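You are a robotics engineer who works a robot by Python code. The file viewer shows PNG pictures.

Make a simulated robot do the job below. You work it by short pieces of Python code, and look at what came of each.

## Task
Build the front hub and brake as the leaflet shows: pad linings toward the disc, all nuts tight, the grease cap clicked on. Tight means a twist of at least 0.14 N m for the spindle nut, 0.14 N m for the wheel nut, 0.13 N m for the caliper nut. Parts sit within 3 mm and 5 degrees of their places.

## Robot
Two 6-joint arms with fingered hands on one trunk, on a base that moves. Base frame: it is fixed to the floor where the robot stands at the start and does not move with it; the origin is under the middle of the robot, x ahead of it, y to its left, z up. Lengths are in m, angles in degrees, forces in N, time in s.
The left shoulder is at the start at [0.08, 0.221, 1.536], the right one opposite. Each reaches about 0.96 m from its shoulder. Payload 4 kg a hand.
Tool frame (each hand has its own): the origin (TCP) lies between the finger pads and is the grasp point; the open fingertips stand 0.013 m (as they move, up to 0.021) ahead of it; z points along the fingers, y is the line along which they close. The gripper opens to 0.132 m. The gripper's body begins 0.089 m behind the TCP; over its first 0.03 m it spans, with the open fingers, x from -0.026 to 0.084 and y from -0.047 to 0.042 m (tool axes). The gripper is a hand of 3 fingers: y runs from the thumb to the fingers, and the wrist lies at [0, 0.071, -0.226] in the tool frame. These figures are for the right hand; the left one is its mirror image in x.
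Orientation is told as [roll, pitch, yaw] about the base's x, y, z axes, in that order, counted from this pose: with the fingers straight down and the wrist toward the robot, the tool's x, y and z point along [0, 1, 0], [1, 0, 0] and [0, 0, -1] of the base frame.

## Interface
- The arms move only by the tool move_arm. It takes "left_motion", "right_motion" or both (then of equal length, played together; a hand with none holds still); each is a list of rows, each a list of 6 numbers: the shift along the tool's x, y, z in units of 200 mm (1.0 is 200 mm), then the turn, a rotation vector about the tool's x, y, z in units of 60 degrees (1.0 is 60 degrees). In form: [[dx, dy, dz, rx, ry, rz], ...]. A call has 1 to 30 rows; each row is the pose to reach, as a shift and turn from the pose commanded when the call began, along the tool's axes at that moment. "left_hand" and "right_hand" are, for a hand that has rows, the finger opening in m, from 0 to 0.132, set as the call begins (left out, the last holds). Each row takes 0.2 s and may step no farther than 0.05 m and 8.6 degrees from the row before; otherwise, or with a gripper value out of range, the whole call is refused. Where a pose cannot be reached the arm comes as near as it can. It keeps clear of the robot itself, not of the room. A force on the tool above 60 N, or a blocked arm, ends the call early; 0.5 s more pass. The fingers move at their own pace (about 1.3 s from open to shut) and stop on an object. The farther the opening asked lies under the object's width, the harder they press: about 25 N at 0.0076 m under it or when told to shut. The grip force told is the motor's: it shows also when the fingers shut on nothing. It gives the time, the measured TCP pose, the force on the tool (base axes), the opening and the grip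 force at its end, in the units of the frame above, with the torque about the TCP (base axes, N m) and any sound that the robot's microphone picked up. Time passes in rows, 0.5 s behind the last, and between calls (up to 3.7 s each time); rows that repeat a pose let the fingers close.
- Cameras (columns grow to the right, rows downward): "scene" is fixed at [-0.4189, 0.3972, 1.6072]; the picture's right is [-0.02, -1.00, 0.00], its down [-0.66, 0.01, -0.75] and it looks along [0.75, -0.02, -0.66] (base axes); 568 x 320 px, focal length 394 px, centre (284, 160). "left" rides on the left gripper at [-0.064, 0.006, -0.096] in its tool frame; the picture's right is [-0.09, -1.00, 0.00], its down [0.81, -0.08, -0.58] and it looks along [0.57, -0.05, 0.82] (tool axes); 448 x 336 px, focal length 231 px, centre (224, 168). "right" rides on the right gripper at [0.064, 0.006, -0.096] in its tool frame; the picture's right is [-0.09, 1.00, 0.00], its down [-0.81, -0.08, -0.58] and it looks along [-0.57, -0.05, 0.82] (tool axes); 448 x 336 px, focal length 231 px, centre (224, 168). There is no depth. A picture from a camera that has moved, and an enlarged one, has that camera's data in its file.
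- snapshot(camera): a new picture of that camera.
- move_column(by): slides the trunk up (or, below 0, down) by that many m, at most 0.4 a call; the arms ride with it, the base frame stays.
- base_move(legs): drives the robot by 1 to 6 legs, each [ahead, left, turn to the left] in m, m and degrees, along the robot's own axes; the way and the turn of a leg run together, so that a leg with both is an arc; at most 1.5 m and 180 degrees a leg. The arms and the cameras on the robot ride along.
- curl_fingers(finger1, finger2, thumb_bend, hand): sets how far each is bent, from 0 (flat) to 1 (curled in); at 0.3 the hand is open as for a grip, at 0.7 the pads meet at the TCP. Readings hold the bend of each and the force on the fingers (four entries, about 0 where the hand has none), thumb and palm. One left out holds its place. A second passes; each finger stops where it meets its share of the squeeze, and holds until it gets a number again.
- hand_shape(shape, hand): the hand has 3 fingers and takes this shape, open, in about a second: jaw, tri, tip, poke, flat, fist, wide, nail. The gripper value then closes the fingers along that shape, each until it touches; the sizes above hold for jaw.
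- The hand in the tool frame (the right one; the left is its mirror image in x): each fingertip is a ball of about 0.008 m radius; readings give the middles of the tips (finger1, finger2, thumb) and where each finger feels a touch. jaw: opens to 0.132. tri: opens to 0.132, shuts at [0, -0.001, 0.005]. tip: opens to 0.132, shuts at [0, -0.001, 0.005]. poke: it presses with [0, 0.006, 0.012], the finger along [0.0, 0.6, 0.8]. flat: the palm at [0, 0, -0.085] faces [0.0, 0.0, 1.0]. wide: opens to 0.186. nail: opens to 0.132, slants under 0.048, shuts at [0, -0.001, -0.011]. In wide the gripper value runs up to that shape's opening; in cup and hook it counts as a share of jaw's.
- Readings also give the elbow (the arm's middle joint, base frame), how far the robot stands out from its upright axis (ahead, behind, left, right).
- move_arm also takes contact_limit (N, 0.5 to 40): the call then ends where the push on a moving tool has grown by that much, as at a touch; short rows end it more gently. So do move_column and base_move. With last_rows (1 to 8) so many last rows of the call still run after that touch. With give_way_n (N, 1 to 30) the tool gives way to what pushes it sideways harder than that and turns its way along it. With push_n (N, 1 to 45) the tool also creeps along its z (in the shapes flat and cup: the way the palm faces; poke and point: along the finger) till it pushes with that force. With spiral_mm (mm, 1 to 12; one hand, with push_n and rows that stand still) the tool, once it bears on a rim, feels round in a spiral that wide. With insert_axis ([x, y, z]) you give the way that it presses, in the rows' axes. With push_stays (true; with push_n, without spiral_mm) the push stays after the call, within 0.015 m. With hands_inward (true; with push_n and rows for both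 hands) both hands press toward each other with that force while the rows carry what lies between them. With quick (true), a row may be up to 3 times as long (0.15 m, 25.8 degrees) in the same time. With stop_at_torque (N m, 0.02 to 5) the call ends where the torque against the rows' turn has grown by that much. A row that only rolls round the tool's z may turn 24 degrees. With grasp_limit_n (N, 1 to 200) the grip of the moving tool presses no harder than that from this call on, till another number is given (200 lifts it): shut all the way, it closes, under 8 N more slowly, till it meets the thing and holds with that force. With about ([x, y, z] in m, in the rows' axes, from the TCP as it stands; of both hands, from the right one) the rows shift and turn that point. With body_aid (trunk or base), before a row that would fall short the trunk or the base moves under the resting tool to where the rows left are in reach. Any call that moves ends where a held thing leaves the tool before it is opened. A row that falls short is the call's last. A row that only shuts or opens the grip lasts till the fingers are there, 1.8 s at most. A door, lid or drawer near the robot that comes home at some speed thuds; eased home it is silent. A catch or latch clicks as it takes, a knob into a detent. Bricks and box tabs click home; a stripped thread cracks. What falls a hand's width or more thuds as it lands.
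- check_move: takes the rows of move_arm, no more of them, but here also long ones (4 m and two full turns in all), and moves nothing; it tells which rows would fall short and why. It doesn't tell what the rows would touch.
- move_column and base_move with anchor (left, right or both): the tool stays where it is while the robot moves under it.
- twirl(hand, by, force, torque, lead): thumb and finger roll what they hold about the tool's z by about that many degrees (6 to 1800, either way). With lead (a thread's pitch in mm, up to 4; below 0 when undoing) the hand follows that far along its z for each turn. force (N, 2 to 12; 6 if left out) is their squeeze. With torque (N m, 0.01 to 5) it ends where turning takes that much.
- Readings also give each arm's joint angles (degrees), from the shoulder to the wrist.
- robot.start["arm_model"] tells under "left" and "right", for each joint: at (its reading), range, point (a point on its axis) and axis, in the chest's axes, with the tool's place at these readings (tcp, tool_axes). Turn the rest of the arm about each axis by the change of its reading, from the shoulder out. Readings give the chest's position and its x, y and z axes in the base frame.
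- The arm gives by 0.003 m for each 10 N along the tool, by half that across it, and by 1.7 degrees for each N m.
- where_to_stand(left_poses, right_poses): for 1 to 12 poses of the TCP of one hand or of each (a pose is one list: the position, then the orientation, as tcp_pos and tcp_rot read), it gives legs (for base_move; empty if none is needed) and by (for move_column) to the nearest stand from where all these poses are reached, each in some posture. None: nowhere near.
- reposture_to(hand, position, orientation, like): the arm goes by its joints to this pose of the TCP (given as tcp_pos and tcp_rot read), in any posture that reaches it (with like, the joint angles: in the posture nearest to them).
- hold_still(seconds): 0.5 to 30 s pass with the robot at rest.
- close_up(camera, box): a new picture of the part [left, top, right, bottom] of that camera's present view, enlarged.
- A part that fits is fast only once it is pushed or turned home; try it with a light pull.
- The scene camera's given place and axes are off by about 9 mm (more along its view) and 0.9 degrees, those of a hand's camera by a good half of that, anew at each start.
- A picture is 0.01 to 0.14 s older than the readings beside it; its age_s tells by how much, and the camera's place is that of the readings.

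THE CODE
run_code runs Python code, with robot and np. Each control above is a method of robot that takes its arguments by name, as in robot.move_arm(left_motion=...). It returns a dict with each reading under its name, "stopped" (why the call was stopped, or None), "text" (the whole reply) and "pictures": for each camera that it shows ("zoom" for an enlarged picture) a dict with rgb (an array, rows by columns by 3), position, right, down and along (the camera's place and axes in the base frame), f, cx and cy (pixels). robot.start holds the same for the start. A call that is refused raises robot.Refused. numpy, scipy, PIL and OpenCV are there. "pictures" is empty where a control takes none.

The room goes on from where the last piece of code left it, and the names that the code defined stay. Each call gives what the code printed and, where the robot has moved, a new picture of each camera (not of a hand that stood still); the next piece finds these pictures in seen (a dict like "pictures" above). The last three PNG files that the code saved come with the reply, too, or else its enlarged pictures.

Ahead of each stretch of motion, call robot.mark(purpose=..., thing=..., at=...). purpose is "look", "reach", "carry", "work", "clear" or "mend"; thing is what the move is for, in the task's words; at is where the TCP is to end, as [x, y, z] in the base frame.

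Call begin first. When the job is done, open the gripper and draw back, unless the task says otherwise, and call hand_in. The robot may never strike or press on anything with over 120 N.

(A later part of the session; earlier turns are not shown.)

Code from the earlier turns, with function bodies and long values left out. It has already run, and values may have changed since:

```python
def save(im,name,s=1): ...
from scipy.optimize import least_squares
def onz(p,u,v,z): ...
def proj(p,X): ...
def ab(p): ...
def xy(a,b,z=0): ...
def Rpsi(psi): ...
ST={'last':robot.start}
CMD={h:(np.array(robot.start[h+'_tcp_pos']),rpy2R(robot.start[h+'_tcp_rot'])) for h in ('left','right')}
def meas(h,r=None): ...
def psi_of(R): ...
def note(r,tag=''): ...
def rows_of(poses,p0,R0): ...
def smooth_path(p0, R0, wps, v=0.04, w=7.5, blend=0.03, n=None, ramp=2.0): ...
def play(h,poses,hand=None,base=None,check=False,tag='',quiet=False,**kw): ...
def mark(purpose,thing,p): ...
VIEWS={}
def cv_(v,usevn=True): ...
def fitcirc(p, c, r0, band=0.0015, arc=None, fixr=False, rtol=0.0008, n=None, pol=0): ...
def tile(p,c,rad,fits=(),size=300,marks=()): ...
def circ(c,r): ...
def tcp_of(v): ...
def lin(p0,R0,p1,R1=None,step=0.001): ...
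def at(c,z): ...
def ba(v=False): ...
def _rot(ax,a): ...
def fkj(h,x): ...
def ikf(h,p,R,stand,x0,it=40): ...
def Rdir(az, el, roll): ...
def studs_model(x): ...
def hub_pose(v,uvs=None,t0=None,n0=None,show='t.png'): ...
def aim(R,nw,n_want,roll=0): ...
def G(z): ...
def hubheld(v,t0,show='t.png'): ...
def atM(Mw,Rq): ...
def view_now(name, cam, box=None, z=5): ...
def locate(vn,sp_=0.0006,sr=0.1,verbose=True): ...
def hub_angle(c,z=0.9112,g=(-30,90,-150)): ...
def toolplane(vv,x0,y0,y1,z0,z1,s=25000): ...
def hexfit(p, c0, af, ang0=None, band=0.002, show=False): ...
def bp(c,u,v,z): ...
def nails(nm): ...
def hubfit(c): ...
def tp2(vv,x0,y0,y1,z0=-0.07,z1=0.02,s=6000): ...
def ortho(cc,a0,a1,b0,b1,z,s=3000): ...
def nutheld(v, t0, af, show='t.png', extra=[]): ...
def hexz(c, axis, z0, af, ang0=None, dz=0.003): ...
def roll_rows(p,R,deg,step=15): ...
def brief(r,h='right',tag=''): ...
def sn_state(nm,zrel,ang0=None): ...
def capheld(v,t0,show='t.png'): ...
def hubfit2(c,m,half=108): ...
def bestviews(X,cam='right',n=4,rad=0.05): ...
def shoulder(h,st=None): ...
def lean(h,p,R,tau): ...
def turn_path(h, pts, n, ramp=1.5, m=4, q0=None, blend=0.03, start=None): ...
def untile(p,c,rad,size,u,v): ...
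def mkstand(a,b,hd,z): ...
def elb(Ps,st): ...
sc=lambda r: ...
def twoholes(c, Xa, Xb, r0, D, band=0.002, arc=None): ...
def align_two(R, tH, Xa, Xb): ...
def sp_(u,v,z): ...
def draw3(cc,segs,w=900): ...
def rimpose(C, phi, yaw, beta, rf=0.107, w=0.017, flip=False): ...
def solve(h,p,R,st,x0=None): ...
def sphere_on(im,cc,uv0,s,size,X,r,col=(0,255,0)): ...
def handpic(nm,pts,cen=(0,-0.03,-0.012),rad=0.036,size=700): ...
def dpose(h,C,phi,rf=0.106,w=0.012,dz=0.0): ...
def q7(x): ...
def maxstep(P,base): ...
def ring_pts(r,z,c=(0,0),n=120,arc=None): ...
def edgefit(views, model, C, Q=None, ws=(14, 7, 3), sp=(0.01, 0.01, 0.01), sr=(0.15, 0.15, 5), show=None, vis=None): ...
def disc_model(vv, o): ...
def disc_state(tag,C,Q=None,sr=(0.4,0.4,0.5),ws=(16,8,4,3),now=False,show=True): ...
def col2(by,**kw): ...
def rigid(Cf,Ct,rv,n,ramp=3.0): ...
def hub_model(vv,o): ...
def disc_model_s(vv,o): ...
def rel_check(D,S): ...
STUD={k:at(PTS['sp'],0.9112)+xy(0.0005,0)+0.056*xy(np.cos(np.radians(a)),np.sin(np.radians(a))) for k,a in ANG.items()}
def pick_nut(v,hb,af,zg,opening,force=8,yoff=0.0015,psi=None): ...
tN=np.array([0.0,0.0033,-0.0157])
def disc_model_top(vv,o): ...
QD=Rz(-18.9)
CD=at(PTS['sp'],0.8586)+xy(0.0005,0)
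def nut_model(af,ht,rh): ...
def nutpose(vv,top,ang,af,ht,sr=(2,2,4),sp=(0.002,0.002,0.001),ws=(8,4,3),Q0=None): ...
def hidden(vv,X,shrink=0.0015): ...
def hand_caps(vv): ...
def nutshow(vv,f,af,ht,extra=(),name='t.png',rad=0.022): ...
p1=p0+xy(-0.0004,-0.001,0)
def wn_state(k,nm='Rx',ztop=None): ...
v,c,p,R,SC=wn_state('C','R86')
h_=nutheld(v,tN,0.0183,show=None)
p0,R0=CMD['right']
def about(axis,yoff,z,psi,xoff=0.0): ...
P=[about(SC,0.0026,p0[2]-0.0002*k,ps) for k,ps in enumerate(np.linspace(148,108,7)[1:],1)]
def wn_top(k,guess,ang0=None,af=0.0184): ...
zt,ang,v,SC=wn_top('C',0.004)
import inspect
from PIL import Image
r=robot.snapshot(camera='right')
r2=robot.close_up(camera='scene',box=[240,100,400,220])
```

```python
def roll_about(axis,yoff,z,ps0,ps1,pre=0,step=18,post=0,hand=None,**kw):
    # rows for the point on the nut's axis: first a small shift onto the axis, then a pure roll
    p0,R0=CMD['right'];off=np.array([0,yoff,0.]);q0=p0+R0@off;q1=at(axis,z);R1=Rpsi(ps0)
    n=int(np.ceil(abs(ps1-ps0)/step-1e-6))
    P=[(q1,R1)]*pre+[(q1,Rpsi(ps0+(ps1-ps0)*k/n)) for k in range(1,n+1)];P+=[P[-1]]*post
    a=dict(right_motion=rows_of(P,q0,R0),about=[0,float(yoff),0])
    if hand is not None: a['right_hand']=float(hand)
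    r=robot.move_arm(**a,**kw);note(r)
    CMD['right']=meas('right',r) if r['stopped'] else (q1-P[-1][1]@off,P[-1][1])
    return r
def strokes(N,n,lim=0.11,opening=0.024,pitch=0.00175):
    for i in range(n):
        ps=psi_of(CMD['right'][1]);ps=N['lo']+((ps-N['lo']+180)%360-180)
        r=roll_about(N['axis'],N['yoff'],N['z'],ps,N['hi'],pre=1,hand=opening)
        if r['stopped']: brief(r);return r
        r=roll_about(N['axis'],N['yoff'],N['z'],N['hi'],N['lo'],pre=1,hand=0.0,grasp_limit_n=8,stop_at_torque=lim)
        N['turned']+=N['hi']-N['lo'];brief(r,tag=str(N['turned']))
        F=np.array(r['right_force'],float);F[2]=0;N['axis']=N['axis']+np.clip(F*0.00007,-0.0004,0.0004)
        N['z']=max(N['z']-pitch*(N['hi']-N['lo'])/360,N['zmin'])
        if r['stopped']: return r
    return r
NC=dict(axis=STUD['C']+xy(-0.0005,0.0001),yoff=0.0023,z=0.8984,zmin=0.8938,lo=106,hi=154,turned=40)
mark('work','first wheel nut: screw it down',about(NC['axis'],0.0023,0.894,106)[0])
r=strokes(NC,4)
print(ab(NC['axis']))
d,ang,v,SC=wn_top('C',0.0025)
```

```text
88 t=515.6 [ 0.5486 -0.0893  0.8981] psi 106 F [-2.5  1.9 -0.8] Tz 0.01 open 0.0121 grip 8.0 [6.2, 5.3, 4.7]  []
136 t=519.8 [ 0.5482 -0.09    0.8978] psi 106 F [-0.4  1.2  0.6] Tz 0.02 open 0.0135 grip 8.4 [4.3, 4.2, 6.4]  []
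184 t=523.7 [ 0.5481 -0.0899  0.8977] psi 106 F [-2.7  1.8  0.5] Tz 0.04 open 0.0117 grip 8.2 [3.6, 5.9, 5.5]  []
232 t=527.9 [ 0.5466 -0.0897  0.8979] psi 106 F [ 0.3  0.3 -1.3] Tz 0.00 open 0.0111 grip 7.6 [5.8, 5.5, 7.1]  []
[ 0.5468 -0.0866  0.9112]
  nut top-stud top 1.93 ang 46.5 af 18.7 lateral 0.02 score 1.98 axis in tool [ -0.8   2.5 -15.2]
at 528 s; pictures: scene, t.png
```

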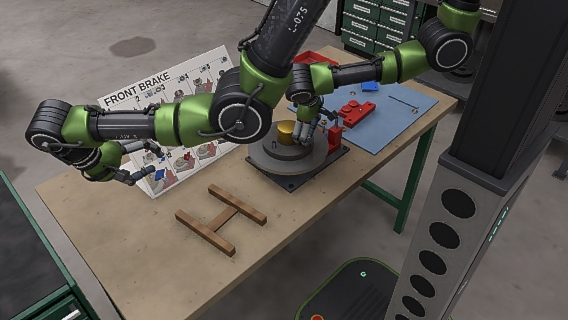

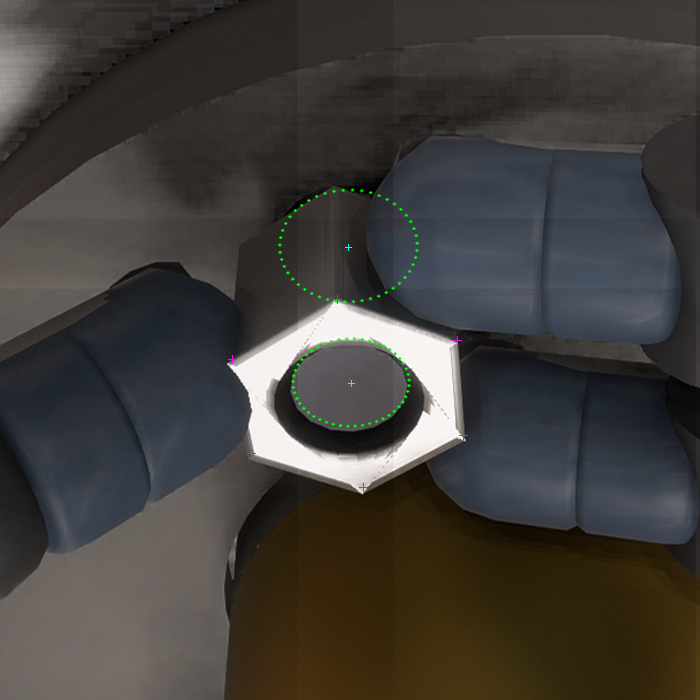

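```python
def thumb_pose(axis,ang,Rr,z,psi,tip):
    R=Rpsi(psi);t=R@np.array([tip[0],tip[1],0]);return (at(axis+Rr*xy(np.cos(np.radians(ang)),np.sin(np.radians(ang)))-t,z),R)
def sweep_rows(axis,a0,a1,z,dz,psi,tip,R0=0.0177,Ro=0.0245,back=True,n=8):
    P=[thumb_pose(axis,a0,R0+0.0003,z,psi,tip)]
    P+=[thumb_pose(axis,a0+(a1-a0)*k/n,R0,z+dz*k/n,psi,tip) for k in range(1,n+1)]
    P+=[thumb_pose(axis,a1-4,Ro-0.001,z+dz,psi,tip)]
    if back:
        P+=[thumb_pose(axis,a1+(a0-a1)*f,Ro+e,z+dz,psi,tip) for f,e in ((0.14,0.001),(0.38,0.002),(0.62,0.002),(0.84,0.001))]+[thumb_pose(axis,a0-6,Ro-0.002,z+dz,psi,tip)]
    return P
tip=np.array([0,-0.031,-0.012]);ax=NC['axis'].copy()
s=thumb_pose(ax,338,0.0225,0.8968,119,tip)
mark('work','first wheel nut: spin it down with the thumb',s[0])
r=play('right',smooth_path(*CMD['right'],[s],n=5,ramp=2),hand=0.043)
tip=np.array(r['right_fingertips'][2]);print(tip)
P=sweep_rows(ax,344,189,0.8968,-0.0007,119,tip)+sweep_rows(ax,344,189,0.8961,-0.0007,119,tip)
print(len(P))
r=play('right',P)
d,ang,v,SC=wn_top('C',0.0005)
```

```text
t=529.4 right ab [ 0.5544 -0.069   0.8969] psi 118.9 tilt [0.34 0.42] F [-0.2 -0.6  0.1] T [-0.013 -0.029 -0.01 ] open 0.0428 grip 0.2
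   tips [[0.0122, 0.0284, -0.0097], [-0.0123, 0.0295, -0.0101], [-0.0001, -0.0307, -0.0122]] ff [0.0, 0.1, 0.1, 0.1, 0.0, 0.1] q [-52.7, 2.9, 0.0, 79.1, -36.5, -98.2, -66.0]
[-0.0001 -0.0307 -0.0122]
30
t=536.1 right ab [ 0.5535 -0.0695  0.8946] psi 118.8 tilt [0.26 0.14] F [-0.7  0.1 -0.1] T [0.042 0.015 0.   ] open 0.0432 grip 0.1
   tips [[0.0122, 0.0284, -0.0097], [-0.0123, 0.0295, -0.0101], [-0.0001, -0.0307, -0.0122]] ff [0.0, 0.0, 0.1, 0.0, 0.0, 0.0] q [-52.7, 3.1, 0.0, 78.6, -36.5, -98.0, -66.0]
  nut top-stud top 2.71 ang 6.3 af 17.7 lateral 0.07 score 2.29 axis in tool [ 13.9 -12.8 -18.3]
at 536 s; pictures: scene, right, t.png
```

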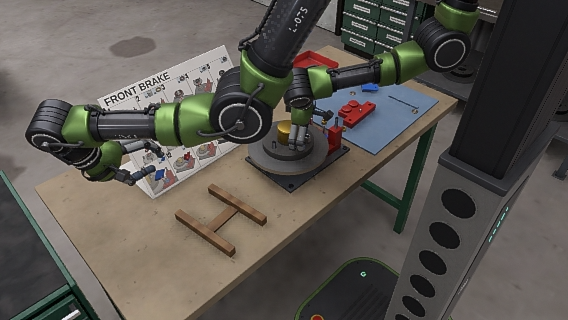

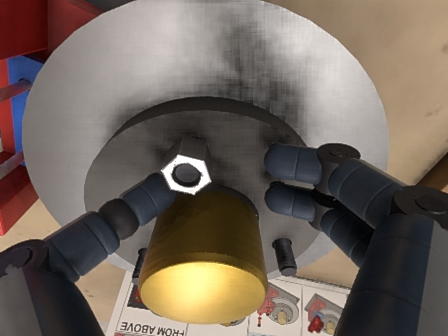

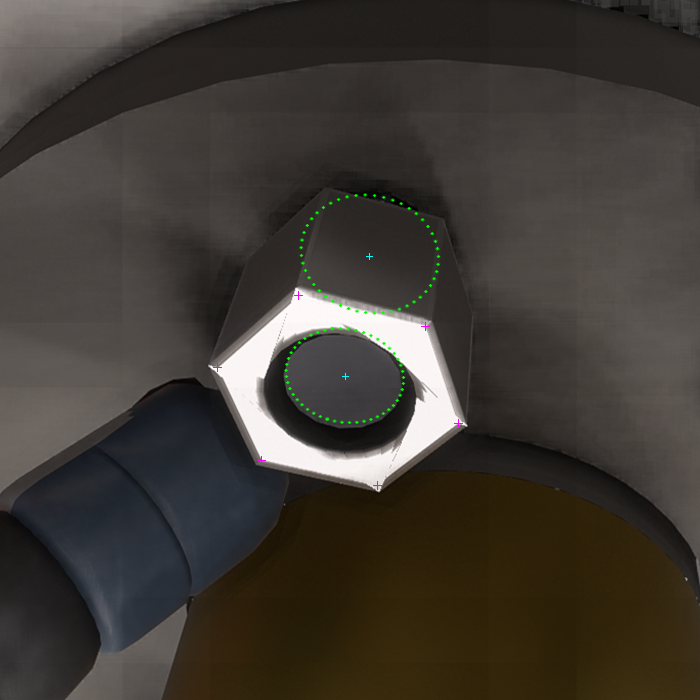

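```python
import cv2
v=view_now('Rz','right',[150,135,222,207],6);c=cv_(v);p,R=tcp_of(v)
Image.fromarray(c['rgb']).resize((900,int(900*c['rgb'].shape[0]/c['rgb'].shape[1])),Image.LANCZOS).save('t.png');print(c['rgb'].shape)
```

```text
(432, 432, 3)
at 536 s; pictures: t.png
```

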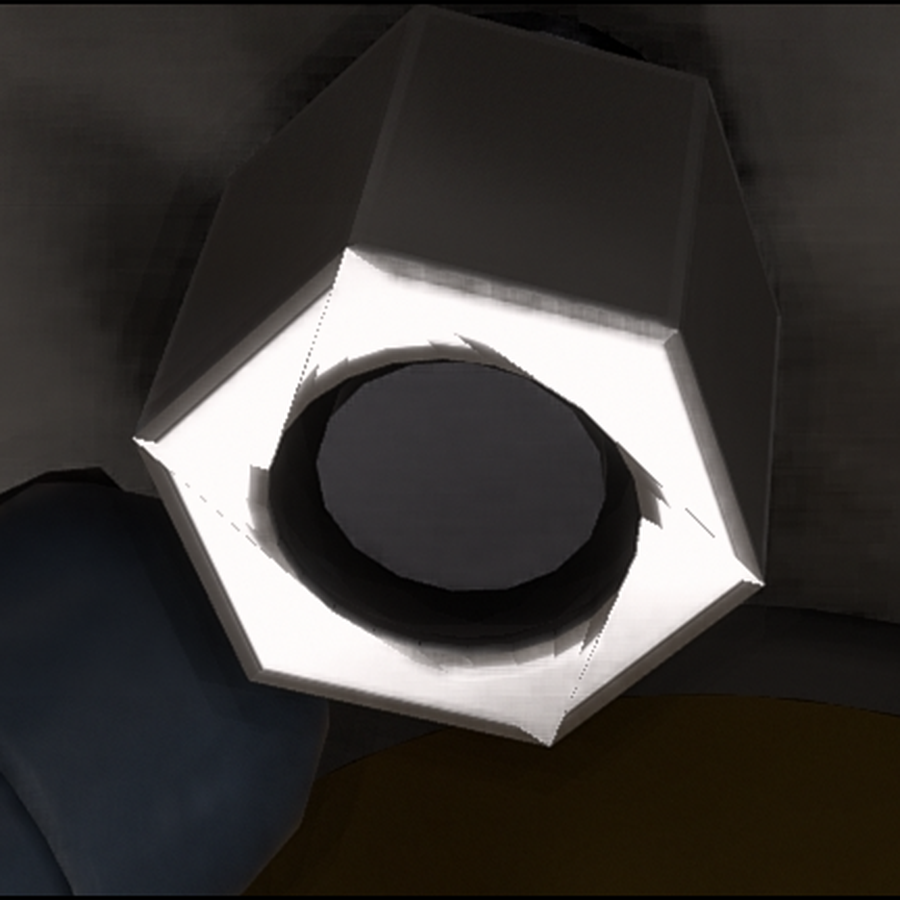

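```python
ax=NC['axis']+xy(0.0004,-0.0002)
P=[thumb_pose(ax,340,0.0175,0.8960,119,tip)]+[thumb_pose(ax,340-145*k/9,0.0161,0.8960-0.0005*k/9,119,tip) for k in range(1,10)]
r=play('right',P,contact_limit=14)
v=view_now('Rz2','right');c=cv_(v);p,R=tcp_of(v);print((R.T@(at(STUD['C'],0.913)-p)*1000).round(1))
uv=proj(c,at(STUD['C'],0.912));v=view_now('Rz3','right',[int(uv[0]-36),int(uv[1]-36),int(uv[0]+36),int(uv[1]+36)],6);c=cv_(v)
Image.fromarray(c['rgb']).resize((900,900),Image.LANCZOS).save('t.png')
```

```text
t=538.7 right ab [ 0.5171 -0.0653  0.8946] psi 118.7 tilt [0.22 0.23] F [-1.2 -1.4 -0.3] T [ 0.    -0.014 -0.06 ] open 0.0416 grip 0.2
   tips [[0.0122, 0.0284, -0.0097], [-0.0123, 0.0295, -0.0101], [-0.0003, -0.0294, -0.0122]] ff [0.0, 0.0, 0.0, 0.1, 2.5, 0.0] q [-57.4, 0.1, 0.0, 81.9, -35.2, -101.2, -62.2]
   >> right_touch: [-, -, [-0.0069, -0.0294, -0.013]]
[-16.7 -32.8 -16.4]
at 539 s; pictures: scene, right, t.png
```

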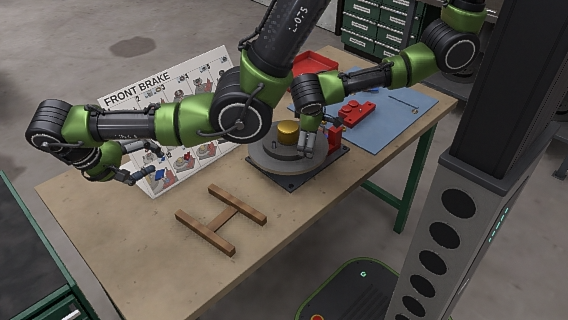

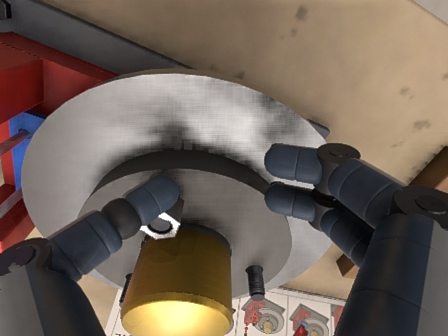

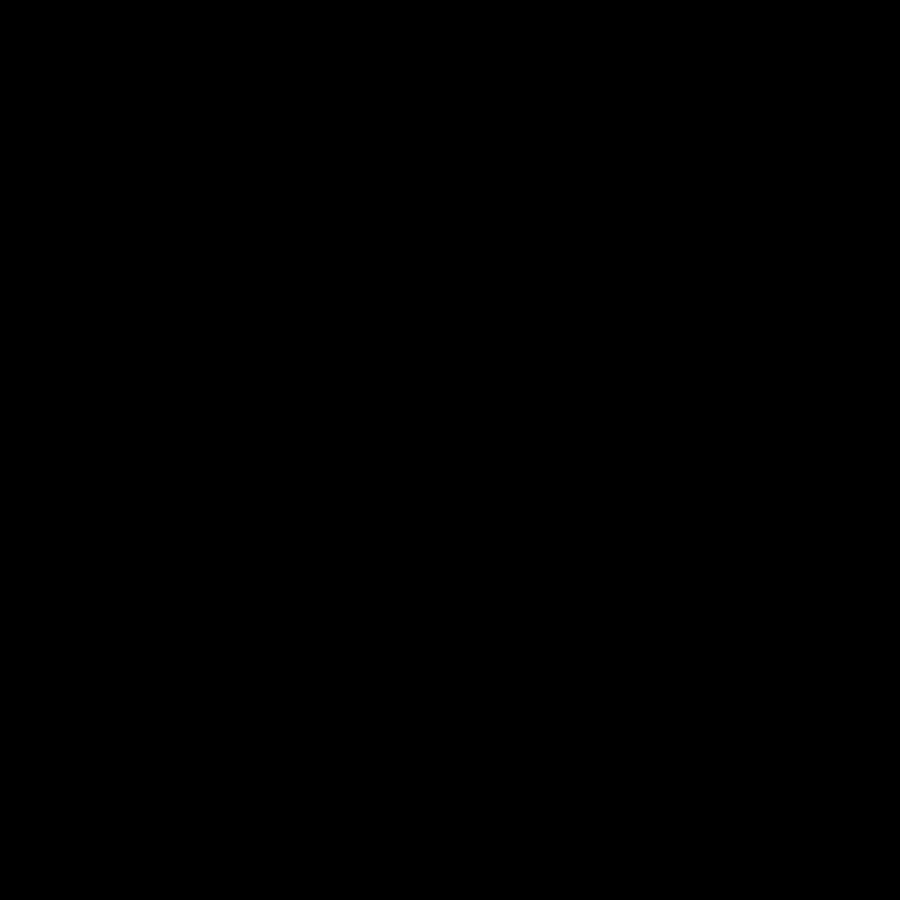

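```python
v=view_now('Rz3','right',[126,186,198,258],6);c=cv_(v)
Image.fromarray(c['rgb']).resize((900,900),Image.LANCZOS).save('t.png')
```

```text
at 539 s; pictures: t.png
```

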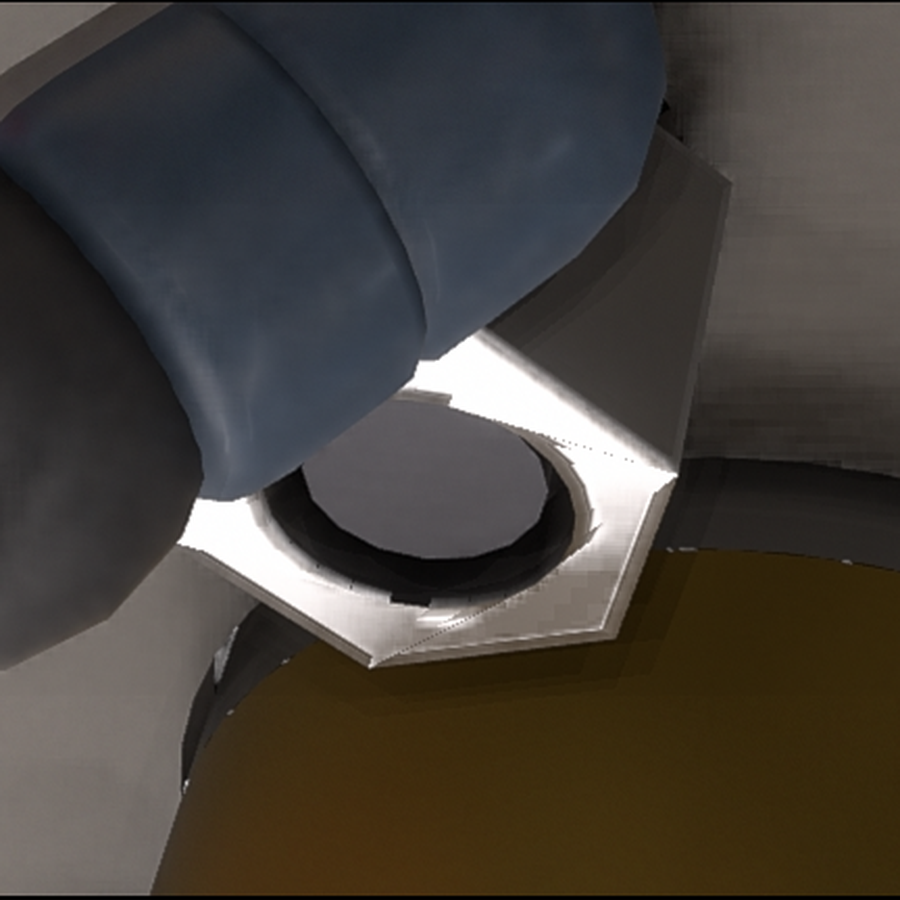

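```python
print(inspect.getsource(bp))
def nutmeas(name,verts,studpts,r_st=0.00485):
    c=cv_(VIEWS[name]);s=c['rgb'].shape[0]/900
    V=np.array([bp(c,np.array(u)*s,0.913) for u in verts]);V2=np.array([ab(x)[:2] for x in V])
    f=lambda x:np.concatenate([V2[k]-x[:2]-x[2]*np.array([np.cos(np.radians(x[3]+sg*60*k)),np.sin(np.radians(x[3]+sg*60*k))]) for k in range(len(V2))])*1000
    best=None
    for sg in (1,-1):
        for a0 in range(0,360,45):
            o=least_squares(f,[*V2.mean(0),0.0106,a0],x_scale=[1e-3,1e-3,1e-3,5])
            if best is None or o.cost<best.cost: best=o
    x=best.x
    def g(y):
        Q=np.array([ab(bp(c,np.array(u)*s,y[0]))[:2] for u in studpts]);return (np.linalg.norm(Q-x[:2],axis=1)-y[1])*1000
    o=least_squares(g,[0.911,0.005],x_scale=1e-3)
    print(name,'centre',x[:2].round(4),'af',round(x[2]*1732,2),'flat',round((x[3]+30)%60,1),'top above stud',round((0.913-o.x[0])*1000,2),'r',round(o.x[1]*1000,2),best.cost.round(2),o.cost.round(3))
nutmeas('Rz',[(348,247),(676,331),(765,583),(551,745),(257,680),(133,438)],[(318,460),(606,480),(470,591),(350,545),(580,550),(400,580),(330,410),(595,432)])
nutmeas('Rz3',[(678,476),(617,637),(372,667),(178,545)],[(302,468),(547,490),(450,559),(310,495),(340,528),(390,551),(500,548),(535,520),(538,455)])
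```

```text
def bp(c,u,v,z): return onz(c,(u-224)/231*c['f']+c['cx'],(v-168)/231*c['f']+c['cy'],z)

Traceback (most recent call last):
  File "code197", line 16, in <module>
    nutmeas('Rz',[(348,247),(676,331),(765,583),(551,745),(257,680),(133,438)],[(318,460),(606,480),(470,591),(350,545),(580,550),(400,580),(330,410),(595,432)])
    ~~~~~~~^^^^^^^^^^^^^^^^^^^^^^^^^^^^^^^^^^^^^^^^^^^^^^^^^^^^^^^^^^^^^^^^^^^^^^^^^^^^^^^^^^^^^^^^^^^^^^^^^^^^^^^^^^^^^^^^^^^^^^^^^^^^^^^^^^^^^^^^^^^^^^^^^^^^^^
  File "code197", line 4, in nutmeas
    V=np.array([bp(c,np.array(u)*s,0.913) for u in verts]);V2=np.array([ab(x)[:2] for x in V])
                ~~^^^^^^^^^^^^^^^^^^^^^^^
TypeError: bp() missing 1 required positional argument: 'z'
at 539 s; pictures: none, as the robot has not moved
```

```python
def nutmeas(name,verts,studpts,z0=0.913):
    c=cv_(VIEWS[name]);s=c['rgb'].shape[0]/900;B=lambda u,z:onz(c,u[0]*s,u[1]*s,z)
    V2=np.array([ab(B(u,z0))[:2] for u in verts])
    best=None
    for sg in (1,-1):
        f=lambda x:np.concatenate([V2[k]-x[:2]-x[2]*np.array([np.cos(np.radians(x[3]+sg*60*k)),np.sin(np.radians(x[3]+sg*60*k))]) for k in range(len(V2))])*1000
        for a0 in range(0,360,45):
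            o=least_squares(f,[*V2.mean(0),0.0106,a0],x_scale=[1e-3,1e-3,1e-3,5])
            if best is None or o.cost<best.cost: best=o
    x=best.x
    def g(y):
        Q=np.array([ab(B(u,y[0]))[:2] for u in studpts]);return (np.linalg.norm(Q-x[:2],axis=1)-y[1])*1000
    o=least_squares(g,[z0-0.002,0.005],x_scale=1e-3)
    print(name,'centre',x[:2].round(4),'af',round(x[2]*1732,2),'flat',round((x[3]+30)%60,1),'top above stud',round((z0-o.x[0])*1000,2),'r',round(o.x[1]*1000,2),best.cost.round(2),o.cost.round(3))
nutmeas('Rz',[(348,247),(676,331),(765,583),(551,745),(257,680),(133,438)],[(318,460),(606,480),(470,591),(350,545),(580,550),(400,580),(330,410),(595,432)])
nutmeas('Rz3',[(678,476),(617,637),(372,667),(178,545)],[(302,468),(547,490),(450,559),(310,495),(340,528),(390,551),(500,548),(535,520),(538,455)])
```

```text
Rz centre [ 0.5484 -0.0869] af 19.09 flat 6.5 top above stud 1.9 r 5.12 0.03 0.037
Rz3 centre [ 0.5499 -0.0865] af -18.95 flat 33.7 top above stud 1.48 r 5.01 0.05 0.173
at 539 s; pictures: none, as the robot has not moved
```

```python
def sweep_rows(axis,a0,a1,z,dz,psi,tip,fwd=True,back=True,n=8,Ro=0.0235,Rx=0.0155,Ry=0.0144):
    rr=lambda a:Rx+(Ry-Rx)*np.cos(np.radians(a-psi))**2
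    P=[]
    if fwd:
        P=[thumb_pose(axis,a0,rr(a0)+0.0006,z,psi,tip)]
        P+=[thumb_pose(axis,a0+(a1-a0)*k/n,rr(a0+(a1-a0)*k/n),z+dz*k/n,psi,tip) for k in range(1,n+1)]
    if back:
        P+=[thumb_pose(axis,a1-6,Ro-0.001,z+dz,psi,tip)]
        P+=[thumb_pose(axis,a1+(a0-a1)*f,Ro+e,z+dz,psi,tip) for f,e in ((0.12,0.001),(0.37,0.002),(0.62,0.002),(0.84,0.001))]+[thumb_pose(axis,a0-4,Ro-0.002,z+dz,psi,tip)]
    return P
def nut_h(k,nm='Rn',z0=0.912,show=True):
    # height of the nut's top against the stud's top, from the bright hex and the stud's top face
    v=view_now(nm,'right');c=cv_(v);uv=proj(c,at(STUD[k],z0))*448/c['rgb'].shape[1]
    v=view_now(nm,'right',[int(uv[0]-36),int(uv[1]-36),int(uv[0]+36),int(uv[1]+36)],6);c=cv_(v)
    Image.fromarray(c['rgb']).resize((900,900),Image.LANCZOS).save('t.png');return v
P=sweep_rows(ax,344,189,0.8953,0,119,tip,fwd=False)+sweep_rows(ax,344,189,0.8953,-0.0004,119,tip)
r=play('right',P,quiet=True);brief(r)
P=sweep_rows(ax,344,189,0.8949,-0.0003,119,tip)+sweep_rows(ax,344,189,0.8946,-0.0003,119,tip)
if not r['stopped']: r=play('right',P)
v=nut_h('C')
```

```text
t=543.4 [ 0.5533 -0.0698  0.8927] psi 119 F [0.4 0.3 0.5] Tz -0.02 open 0.0426 grip 0.0 [0.1, 0.0, 0.1]  []
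t=549.9 right ab [ 0.5539 -0.0696  0.8942] psi 118.9 tilt [0.04 0.14] F [ 0.5  0.8 -0.2] T [ 0.    -0.014 -0.01 ] open 0.0424 grip 0.1
   tips [[0.0122, 0.0284, -0.0097], [-0.0123, 0.0295, -0.0101], [-0.0001, -0.0296, -0.0117]] ff [0.0, 0.1, 0.0, 0.1, 0.0, 0.0] q [-52.8, 2.9, 0.0, 78.6, -36.4, -98.0, -65.7]
at 550 s; pictures: scene, right, t.png
```

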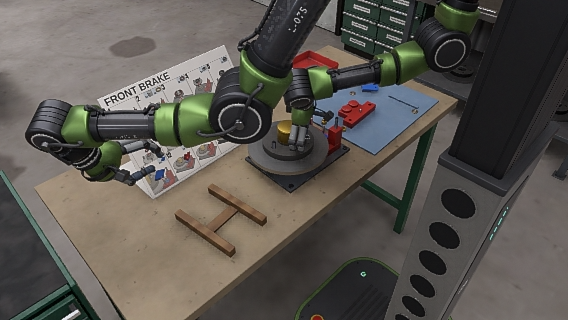

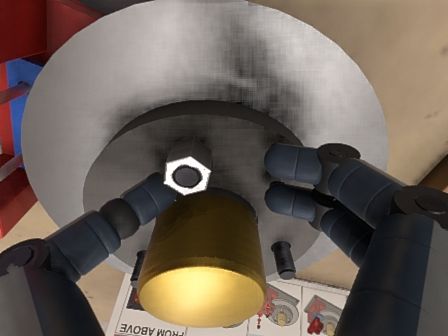

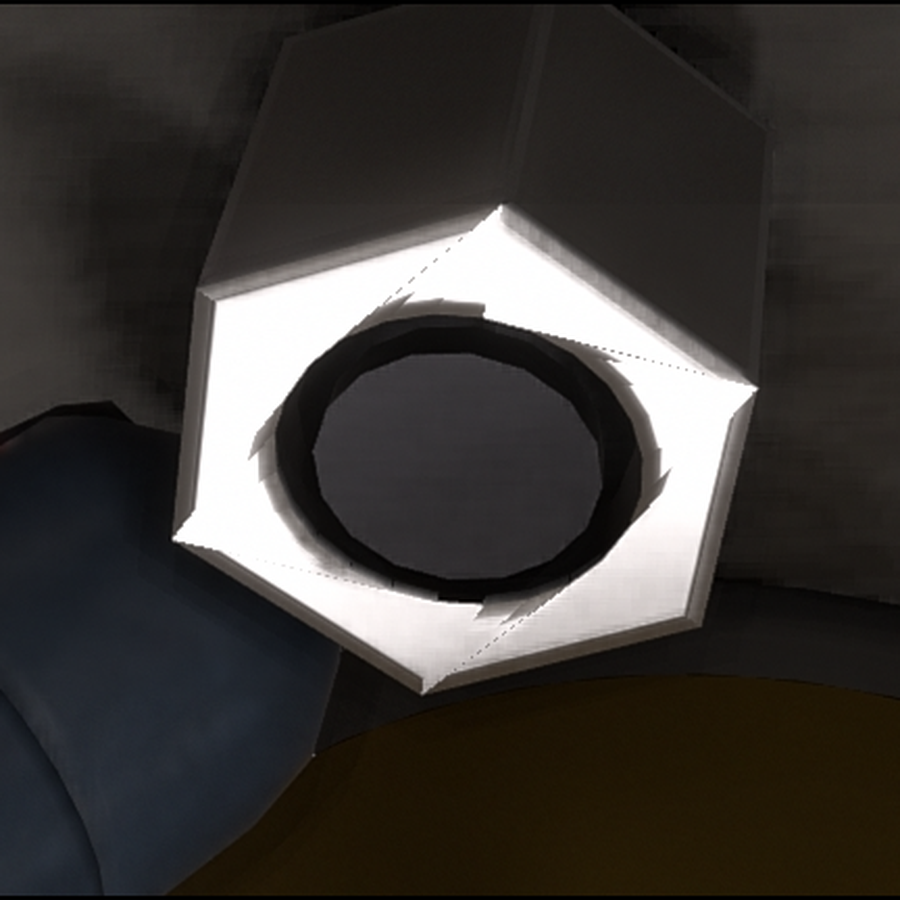

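```python
nutmeas('Rn',[(502,205),(758,387),(701,627),(424,694),(172,540),(197,290)],[(314,455),(603,470),(450,353),(465,580),(356,378),(556,385),(560,549),(350,535)],z0=0.911)
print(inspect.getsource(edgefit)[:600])
v,c,p,R,SC=wn_state('C');print(ab(SC),ab(STUD['C']))
for k in 'AB':
    f=fitcirc(c,STUD[k]+SC-STUD['C'],0.005,band=0.003)
    if f: print(k,ab(f['c']-(SC-STUD['C'])),ab(STUD[k]),round(f['r'],4),round(f['frac'],2))
```

```text
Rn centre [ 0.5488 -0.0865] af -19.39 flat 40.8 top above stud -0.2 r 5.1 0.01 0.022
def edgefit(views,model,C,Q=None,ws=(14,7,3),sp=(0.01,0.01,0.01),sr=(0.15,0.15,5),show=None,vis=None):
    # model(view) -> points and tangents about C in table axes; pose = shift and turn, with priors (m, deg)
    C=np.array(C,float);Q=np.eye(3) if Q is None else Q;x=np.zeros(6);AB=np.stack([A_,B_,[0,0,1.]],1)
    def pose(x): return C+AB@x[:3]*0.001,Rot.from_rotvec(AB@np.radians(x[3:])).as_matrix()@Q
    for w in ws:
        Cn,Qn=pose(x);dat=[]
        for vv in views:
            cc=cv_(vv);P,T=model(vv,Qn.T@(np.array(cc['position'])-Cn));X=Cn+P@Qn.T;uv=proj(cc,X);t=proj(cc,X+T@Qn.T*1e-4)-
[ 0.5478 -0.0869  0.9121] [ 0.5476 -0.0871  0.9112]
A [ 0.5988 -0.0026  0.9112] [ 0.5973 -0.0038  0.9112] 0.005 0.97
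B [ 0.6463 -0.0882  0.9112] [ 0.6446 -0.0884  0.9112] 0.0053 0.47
at 550 s; pictures: 4725_zoom.png, 4726_zoom.png, 4727_zoom.png
```

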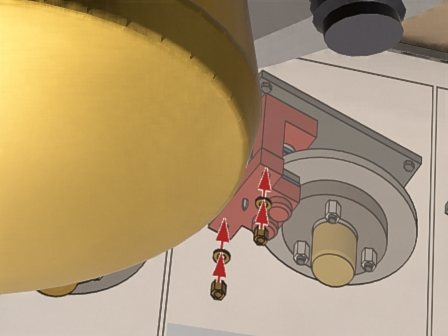

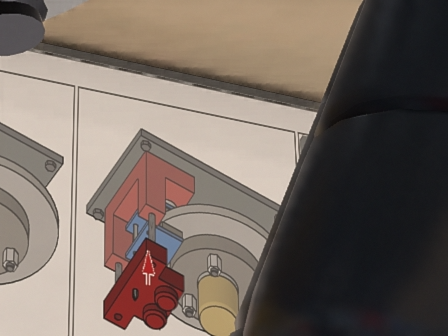

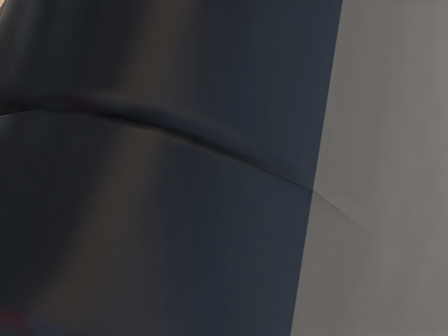

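```python
for i in range(2):
    P=sweep_rows(ax,344,189,0.8946,0,119,tip)*2
    r=play('right',P,quiet=True);brief(r)
    if r['stopped']: break
v=nut_h('C',z0=0.910)
```

```text
t=556.3 [ 0.5536 -0.0689  0.894 ] psi 119 F [ 0.1  0.5 -0.1] Tz -0.04 open 0.0423 grip 0.1 [0.0, 0.0, 0.1]  []
 t=562.8 [ 0.5526 -0.0696  0.8961] psi 119 F [-0.1 -0.1 -0.5] Tz -0.02 open 0.0421 grip 0.1 [0.1, 0.0, 0.0]  []
at 563 s; pictures: scene, t.png
```

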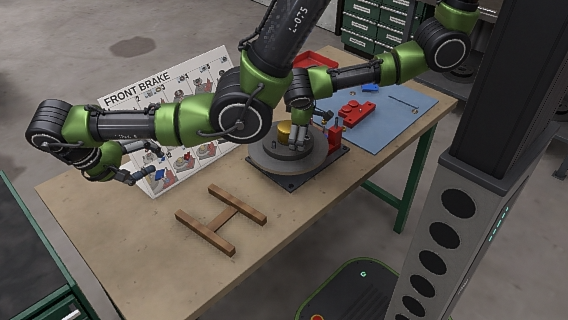

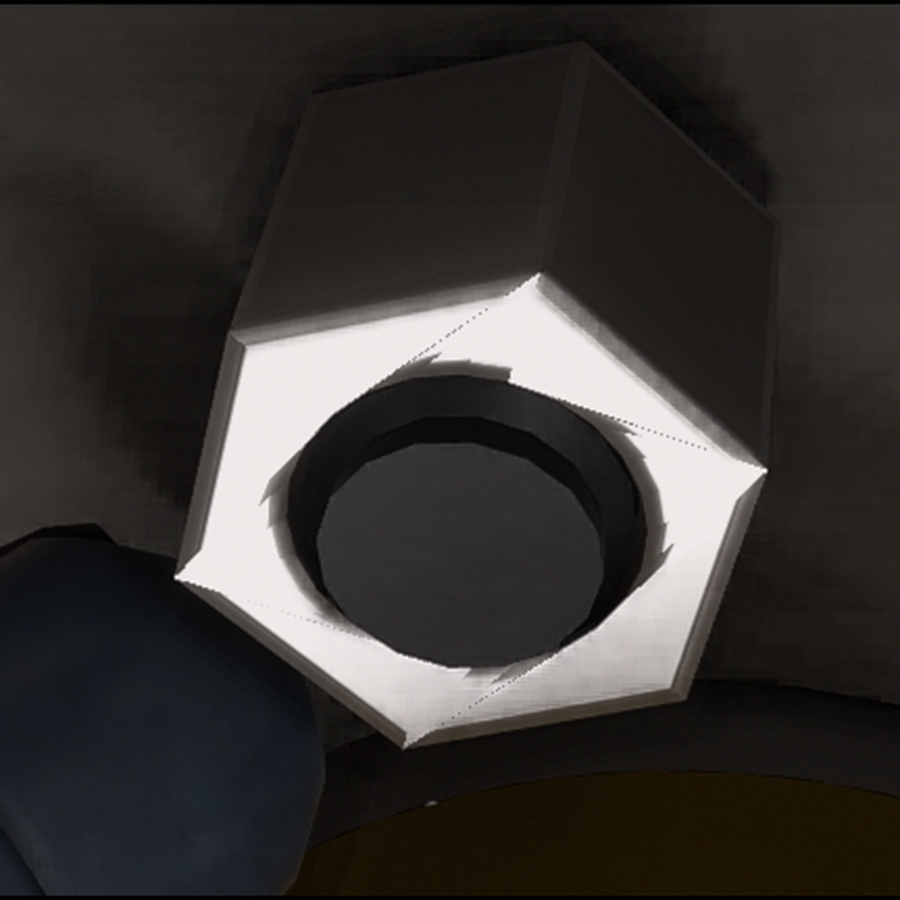

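```python
nutmeas('Rn',[(540,272),(768,470),(688,699),(406,747),(174,577),(230,330)],[(316,545),(602,550),(450,442),(455,667),(360,465),(570,490),(565,640),(375,640)],z0=0.9095)
# length of the nut from its vertical edges
c=cv_(VIEWS['Rn']);s=432/900
for t,b in (((540,272),(583,41)),((230,330),(310,94)),((768,470),(777,222))):
    T=onz(c,t[0]*s,t[1]*s,0.9095);zz=np.arange(0.885,0.9,0.0001);e=[np.linalg.norm(proj(c,at(T,z))-np.array(b)*s) for z in zz];print(round((0.9095-zz[np.argmin(e)])*1000,1),round(min(e),1))
```

```text
Rn centre [ 0.5507 -0.0858] af 19.52 flat 35.6 top above stud -2.1 r 5.11 0.01 0.01
17.3 0.5
17.3 0.8
17.5 2.9
at 563 s; pictures: none, as the robot has not moved
```

```python
def to_pinch(axis,a1,z0,psi0,tip,psi1,z1,yoff=0.0023,n=7):
    # from the end of a sweep round the nut into the pinch pose
    e=about(axis,yoff,z1,psi1);a_e=psi1+180;a_e=a1+((a_e-a1)%360);Re=-tip[1]+yoff
    P=[thumb_pose(axis,a1-5,0.0225,z0,psi0,tip)]
    for k in range(1,n+1):
        f=k/n;f=f*f*(3-2*f)*0.5+f*0.5
        P.append(thumb_pose(axis,a1+(a_e-a1)*f,0.0245+(Re-0.0245)*f,z0+(z1-z0)*f,psi0+(psi1-psi0)*f,np.array([0,tip[1],0])))
    return P
NC['axis']=NC['axis']+xy(0.0001,0);NC['z']=0.8945
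P=sweep_rows(ax,344,189,0.8946,0,119,tip,back=False)+to_pinch(NC['axis'],189,0.8946,119,tip,152,0.8945)
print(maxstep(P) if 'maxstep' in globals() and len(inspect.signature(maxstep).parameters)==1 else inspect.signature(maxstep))
r=play('right',P)
v=nut_h('C',z0=0.909)
```

```text
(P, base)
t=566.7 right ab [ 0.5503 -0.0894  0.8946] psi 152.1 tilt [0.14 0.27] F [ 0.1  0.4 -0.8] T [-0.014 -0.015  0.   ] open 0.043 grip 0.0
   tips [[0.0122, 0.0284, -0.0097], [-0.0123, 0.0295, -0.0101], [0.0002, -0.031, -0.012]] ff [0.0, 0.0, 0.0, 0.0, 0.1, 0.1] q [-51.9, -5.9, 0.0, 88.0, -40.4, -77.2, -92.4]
at 567 s; pictures: scene, right, t.png
```

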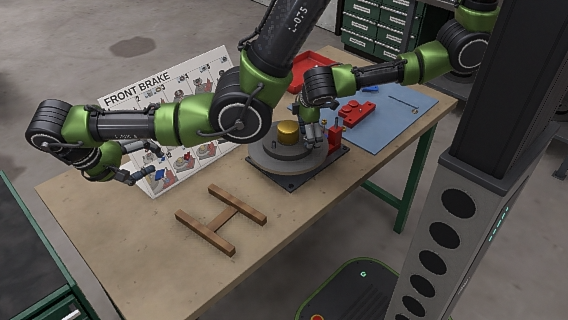

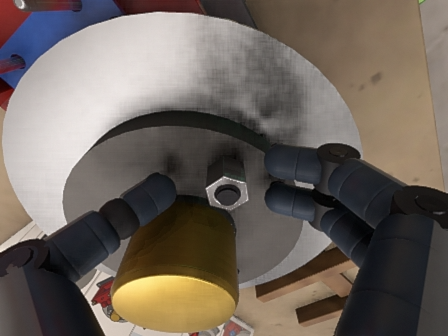

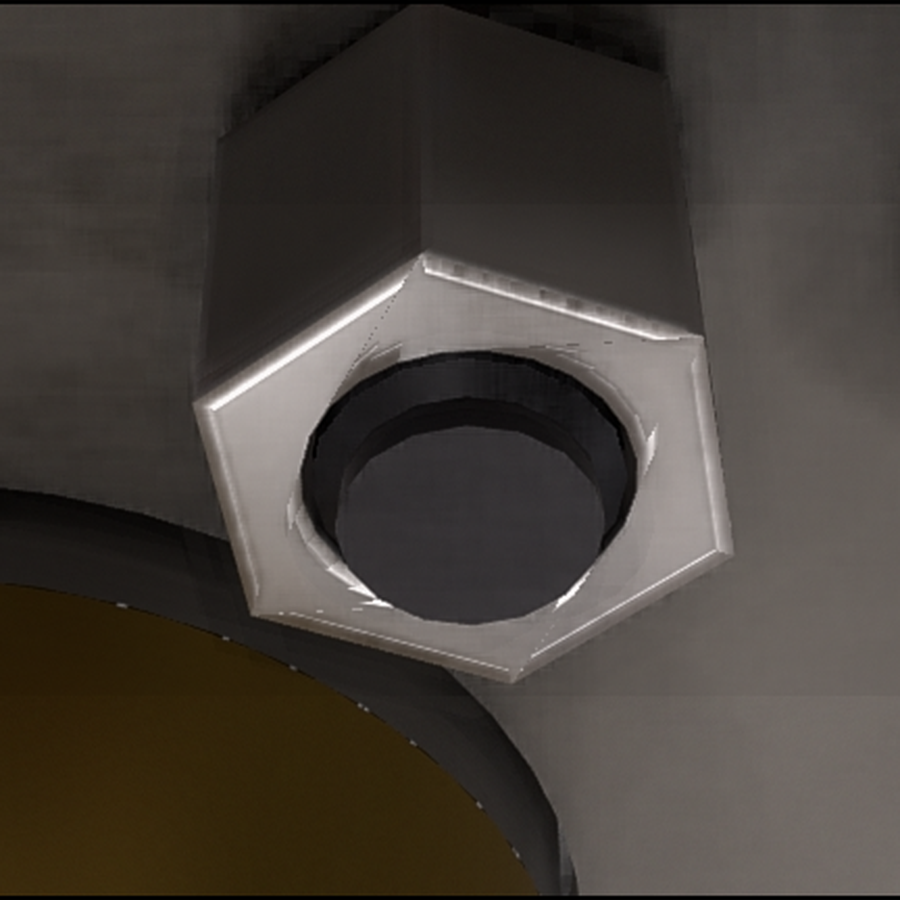

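```python
nutmeas('Rn',[(422,250),(702,335),(734,555),(512,683),(250,612),(194,405)],[(335,525),(604,525),(470,425),(470,624),(370,455),(572,460),(565,598),(375,597)],z0=0.909)
mark('work','first wheel nut: tighten it',about(NC['axis'],0.0023,0.8945,110)[0])
r=roll_about(NC['axis'],0.0023,0.8945,152,106,pre=2,step=8,hand=0.0,grasp_limit_n=10,stop_at_torque=0.10);brief(r)
```

```text
Rn centre [ 0.5479 -0.0861] af 19.18 flat 35.9 top above stud -2.66 r 5.06 0.02 0.017
 t=570.1 [ 0.5465 -0.0901  0.8932] psi 106 F [-5.2 -0.3 -0.2] Tz 0.01 open 0.0114 grip 9.5 [9.2, 4.9, 6.7]  []
at 570 s; pictures: scene, right
```

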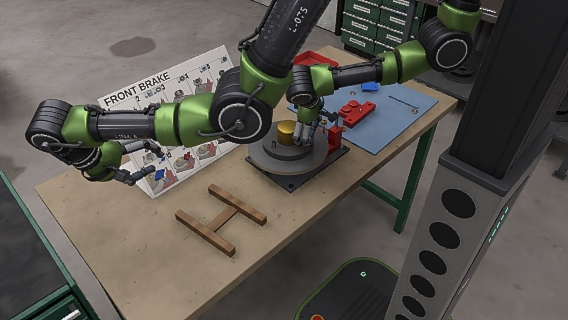

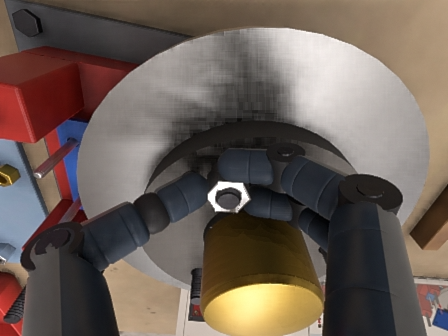

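```python
print(r['right_touch'])
def strokes(N,n,lim=0.10,opening=0.024,pitch=0.00175,step=12,force=10):
    for i in range(n):
        ps=psi_of(CMD['right'][1]);ps=N['lo']+((ps-N['lo']+180)%360-180)
        r=roll_about(N['axis'],N['yoff'],N['z'],ps,N['hi'],pre=1,step=23,hand=opening)
        if r['stopped']: brief(r);return r
        r=roll_about(N['axis'],N['yoff'],N['z'],N['hi'],N['lo'],pre=1,step=step,hand=0.0,grasp_limit_n=force,stop_at_torque=lim)
        N['turned']+=N['hi']-N['lo'];brief(r,tag=str(N['turned']))
        F=np.array(r['right_force'],float);F[2]=0;N['axis']=N['axis']+np.clip(F*0.00005,-0.0003,0.0003)
        N['z']=max(N['z']-pitch*(N['hi']-N['lo'])/360,N['zmin'])
        if r['stopped'] or r['right_ft_torque'][2]>0.09: return r
    return r
NC.update(z=0.8948,zmin=0.8948,lo=108,hi=154,turned=0)
r=strokes(NC,3);print(r['right_touch'])
v=nut_h('C',z0=0.909)
```

```text
[[0.0062, 0.0061, -0.0079], [-0.0069, 0.0128, -0.0053], [-0.0009, -0.0073, -0.013]]
46 t=575.2 [ 0.547  -0.0906  0.8938] psi 108 F [-3.2  2.3  0.5] Tz 0.03 open 0.0134 grip 9.8 [6.0, 5.8, 7.0]  []
92 t=579.1 [ 0.5471 -0.0904  0.8948] psi 108 F [-2.4  0.1 -0.3] Tz -0.01 open 0.0112 grip 9.9 [4.0, 5.6, 6.7]  []
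138 t=583.2 [ 0.5471 -0.0901  0.8944] psi 108 F [-3.1  1.4  0.8] Tz 0.05 open 0.0111 grip 10.1 [5.3, 5.2, 6.0]  []
[[0.007, 0.0075, -0.0053], [-0.0069, 0.0134, -0.0064], [0.0, -0.0055, -0.0119]]
at 583 s; pictures: scene, t.png
```

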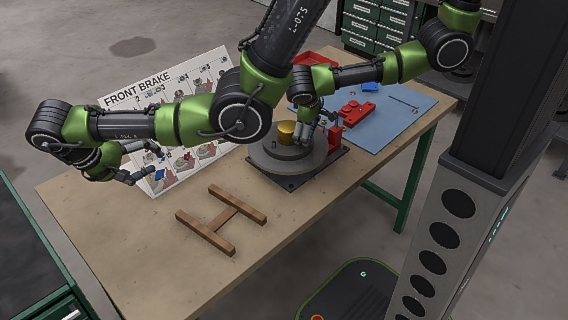

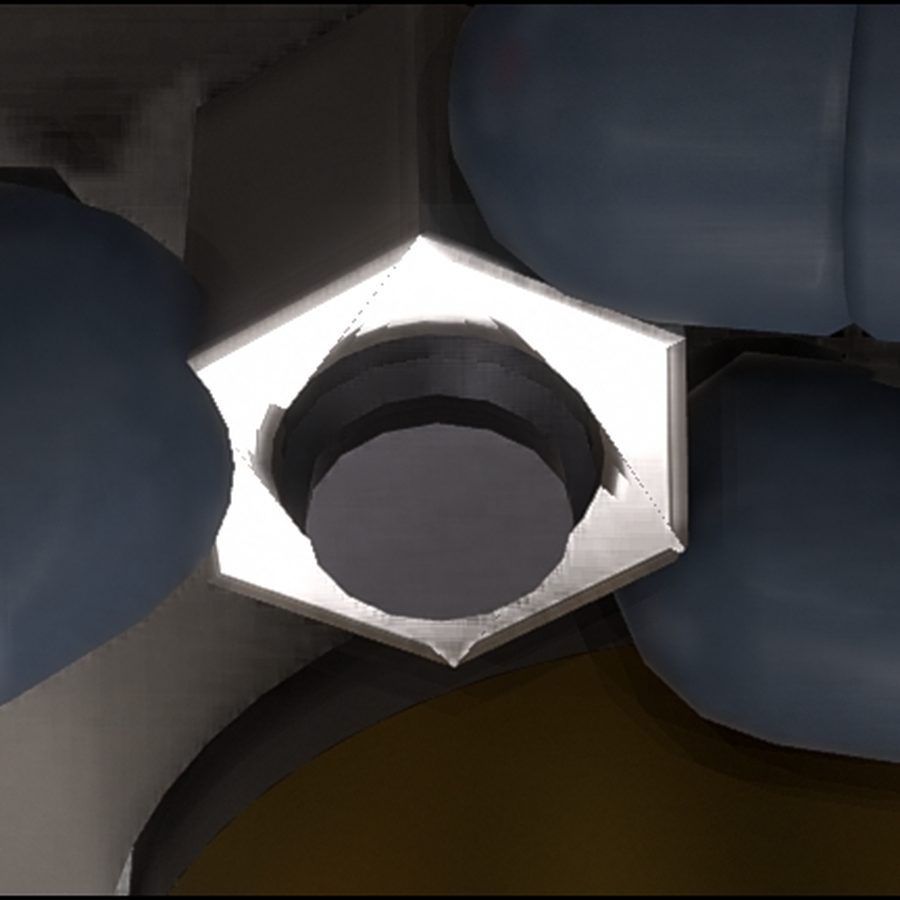

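```python
nutmeas('Rn',[(420,236),(685,335),(686,551),(455,667),(210,583),(186,363)],[(305,525),(574,522),(440,423),(440,620),(345,450),(540,455),(540,590),(345,595)],z0=0.908)
v=view_now('Rz','right',[195,150,259,214],6);c=cv_(v)
im=np.clip((c['rgb']/255.)**0.5*400,0,255).astype(np.uint8);Image.fromarray(im).resize((900,900),Image.LANCZOS).save('t.png')
```

```text
Rn centre [ 0.5487 -0.0875] af 19.1 flat 46.3 top above stud -3.52 r 5.09 0.12 0.033
at 583 s; pictures: t.png
```

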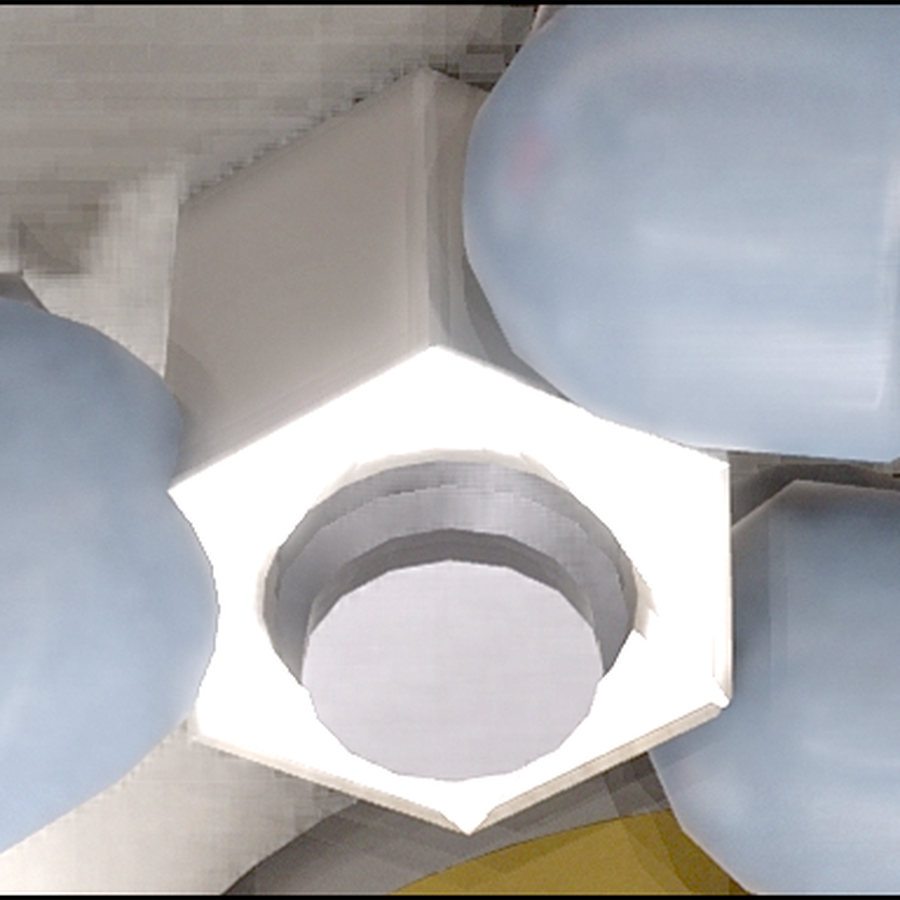

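```python
NC.update(z=0.8942,zmin=0.8942)
r=strokes(NC,3);print(r['right_touch']);print(r['text'][:300])
v=nut_h('C',z0=0.909)
```

```text
184 t=587.5 [ 0.5472 -0.0897  0.8947] psi 108 F [-2.9  1.5  0.7] Tz 0.06 open 0.0129 grip 10.2 [6.1, 5.5, 4.9]  []
230 t=591.6 [ 0.547  -0.0885  0.8933] psi 108 F [-1.2  1.1  0.7] Tz -0.01 open 0.0125 grip 6.9 [3.6, 4.7, 5.9]  []
276 t=595.5 [ 0.5461 -0.0888  0.8949] psi 108 F [-4.1  1.4 -0.3] Tz 0.03 open 0.0102 grip 10.2 [5.8, 6.7, 8.0]  []
[[0.007, 0.0061, -0.0038], [-0.0083, 0.0098, -0.0072], [-0.0003, -0.0081, -0.0116]]
time: 595.5
left_tcp_pos: [0.2512, 0.6846, 1.0134]
left_tcp_rot: [0.5, -58.0, -45.9]
left_force: [-0.2, -0.1, 1.3]
left_ft_torque: [0.01, -0.02, 0.01]
left_opening: 0.0266
left_grip_force: 0.0
left_shape: jaw
left_bend: [0.62, 0.62, 0.62]
left_finger forces: [0.0, 0.0, 0.1, 0.0, 0.0, 0.0]
left_finge
at 596 s; pictures: scene, t.png
```

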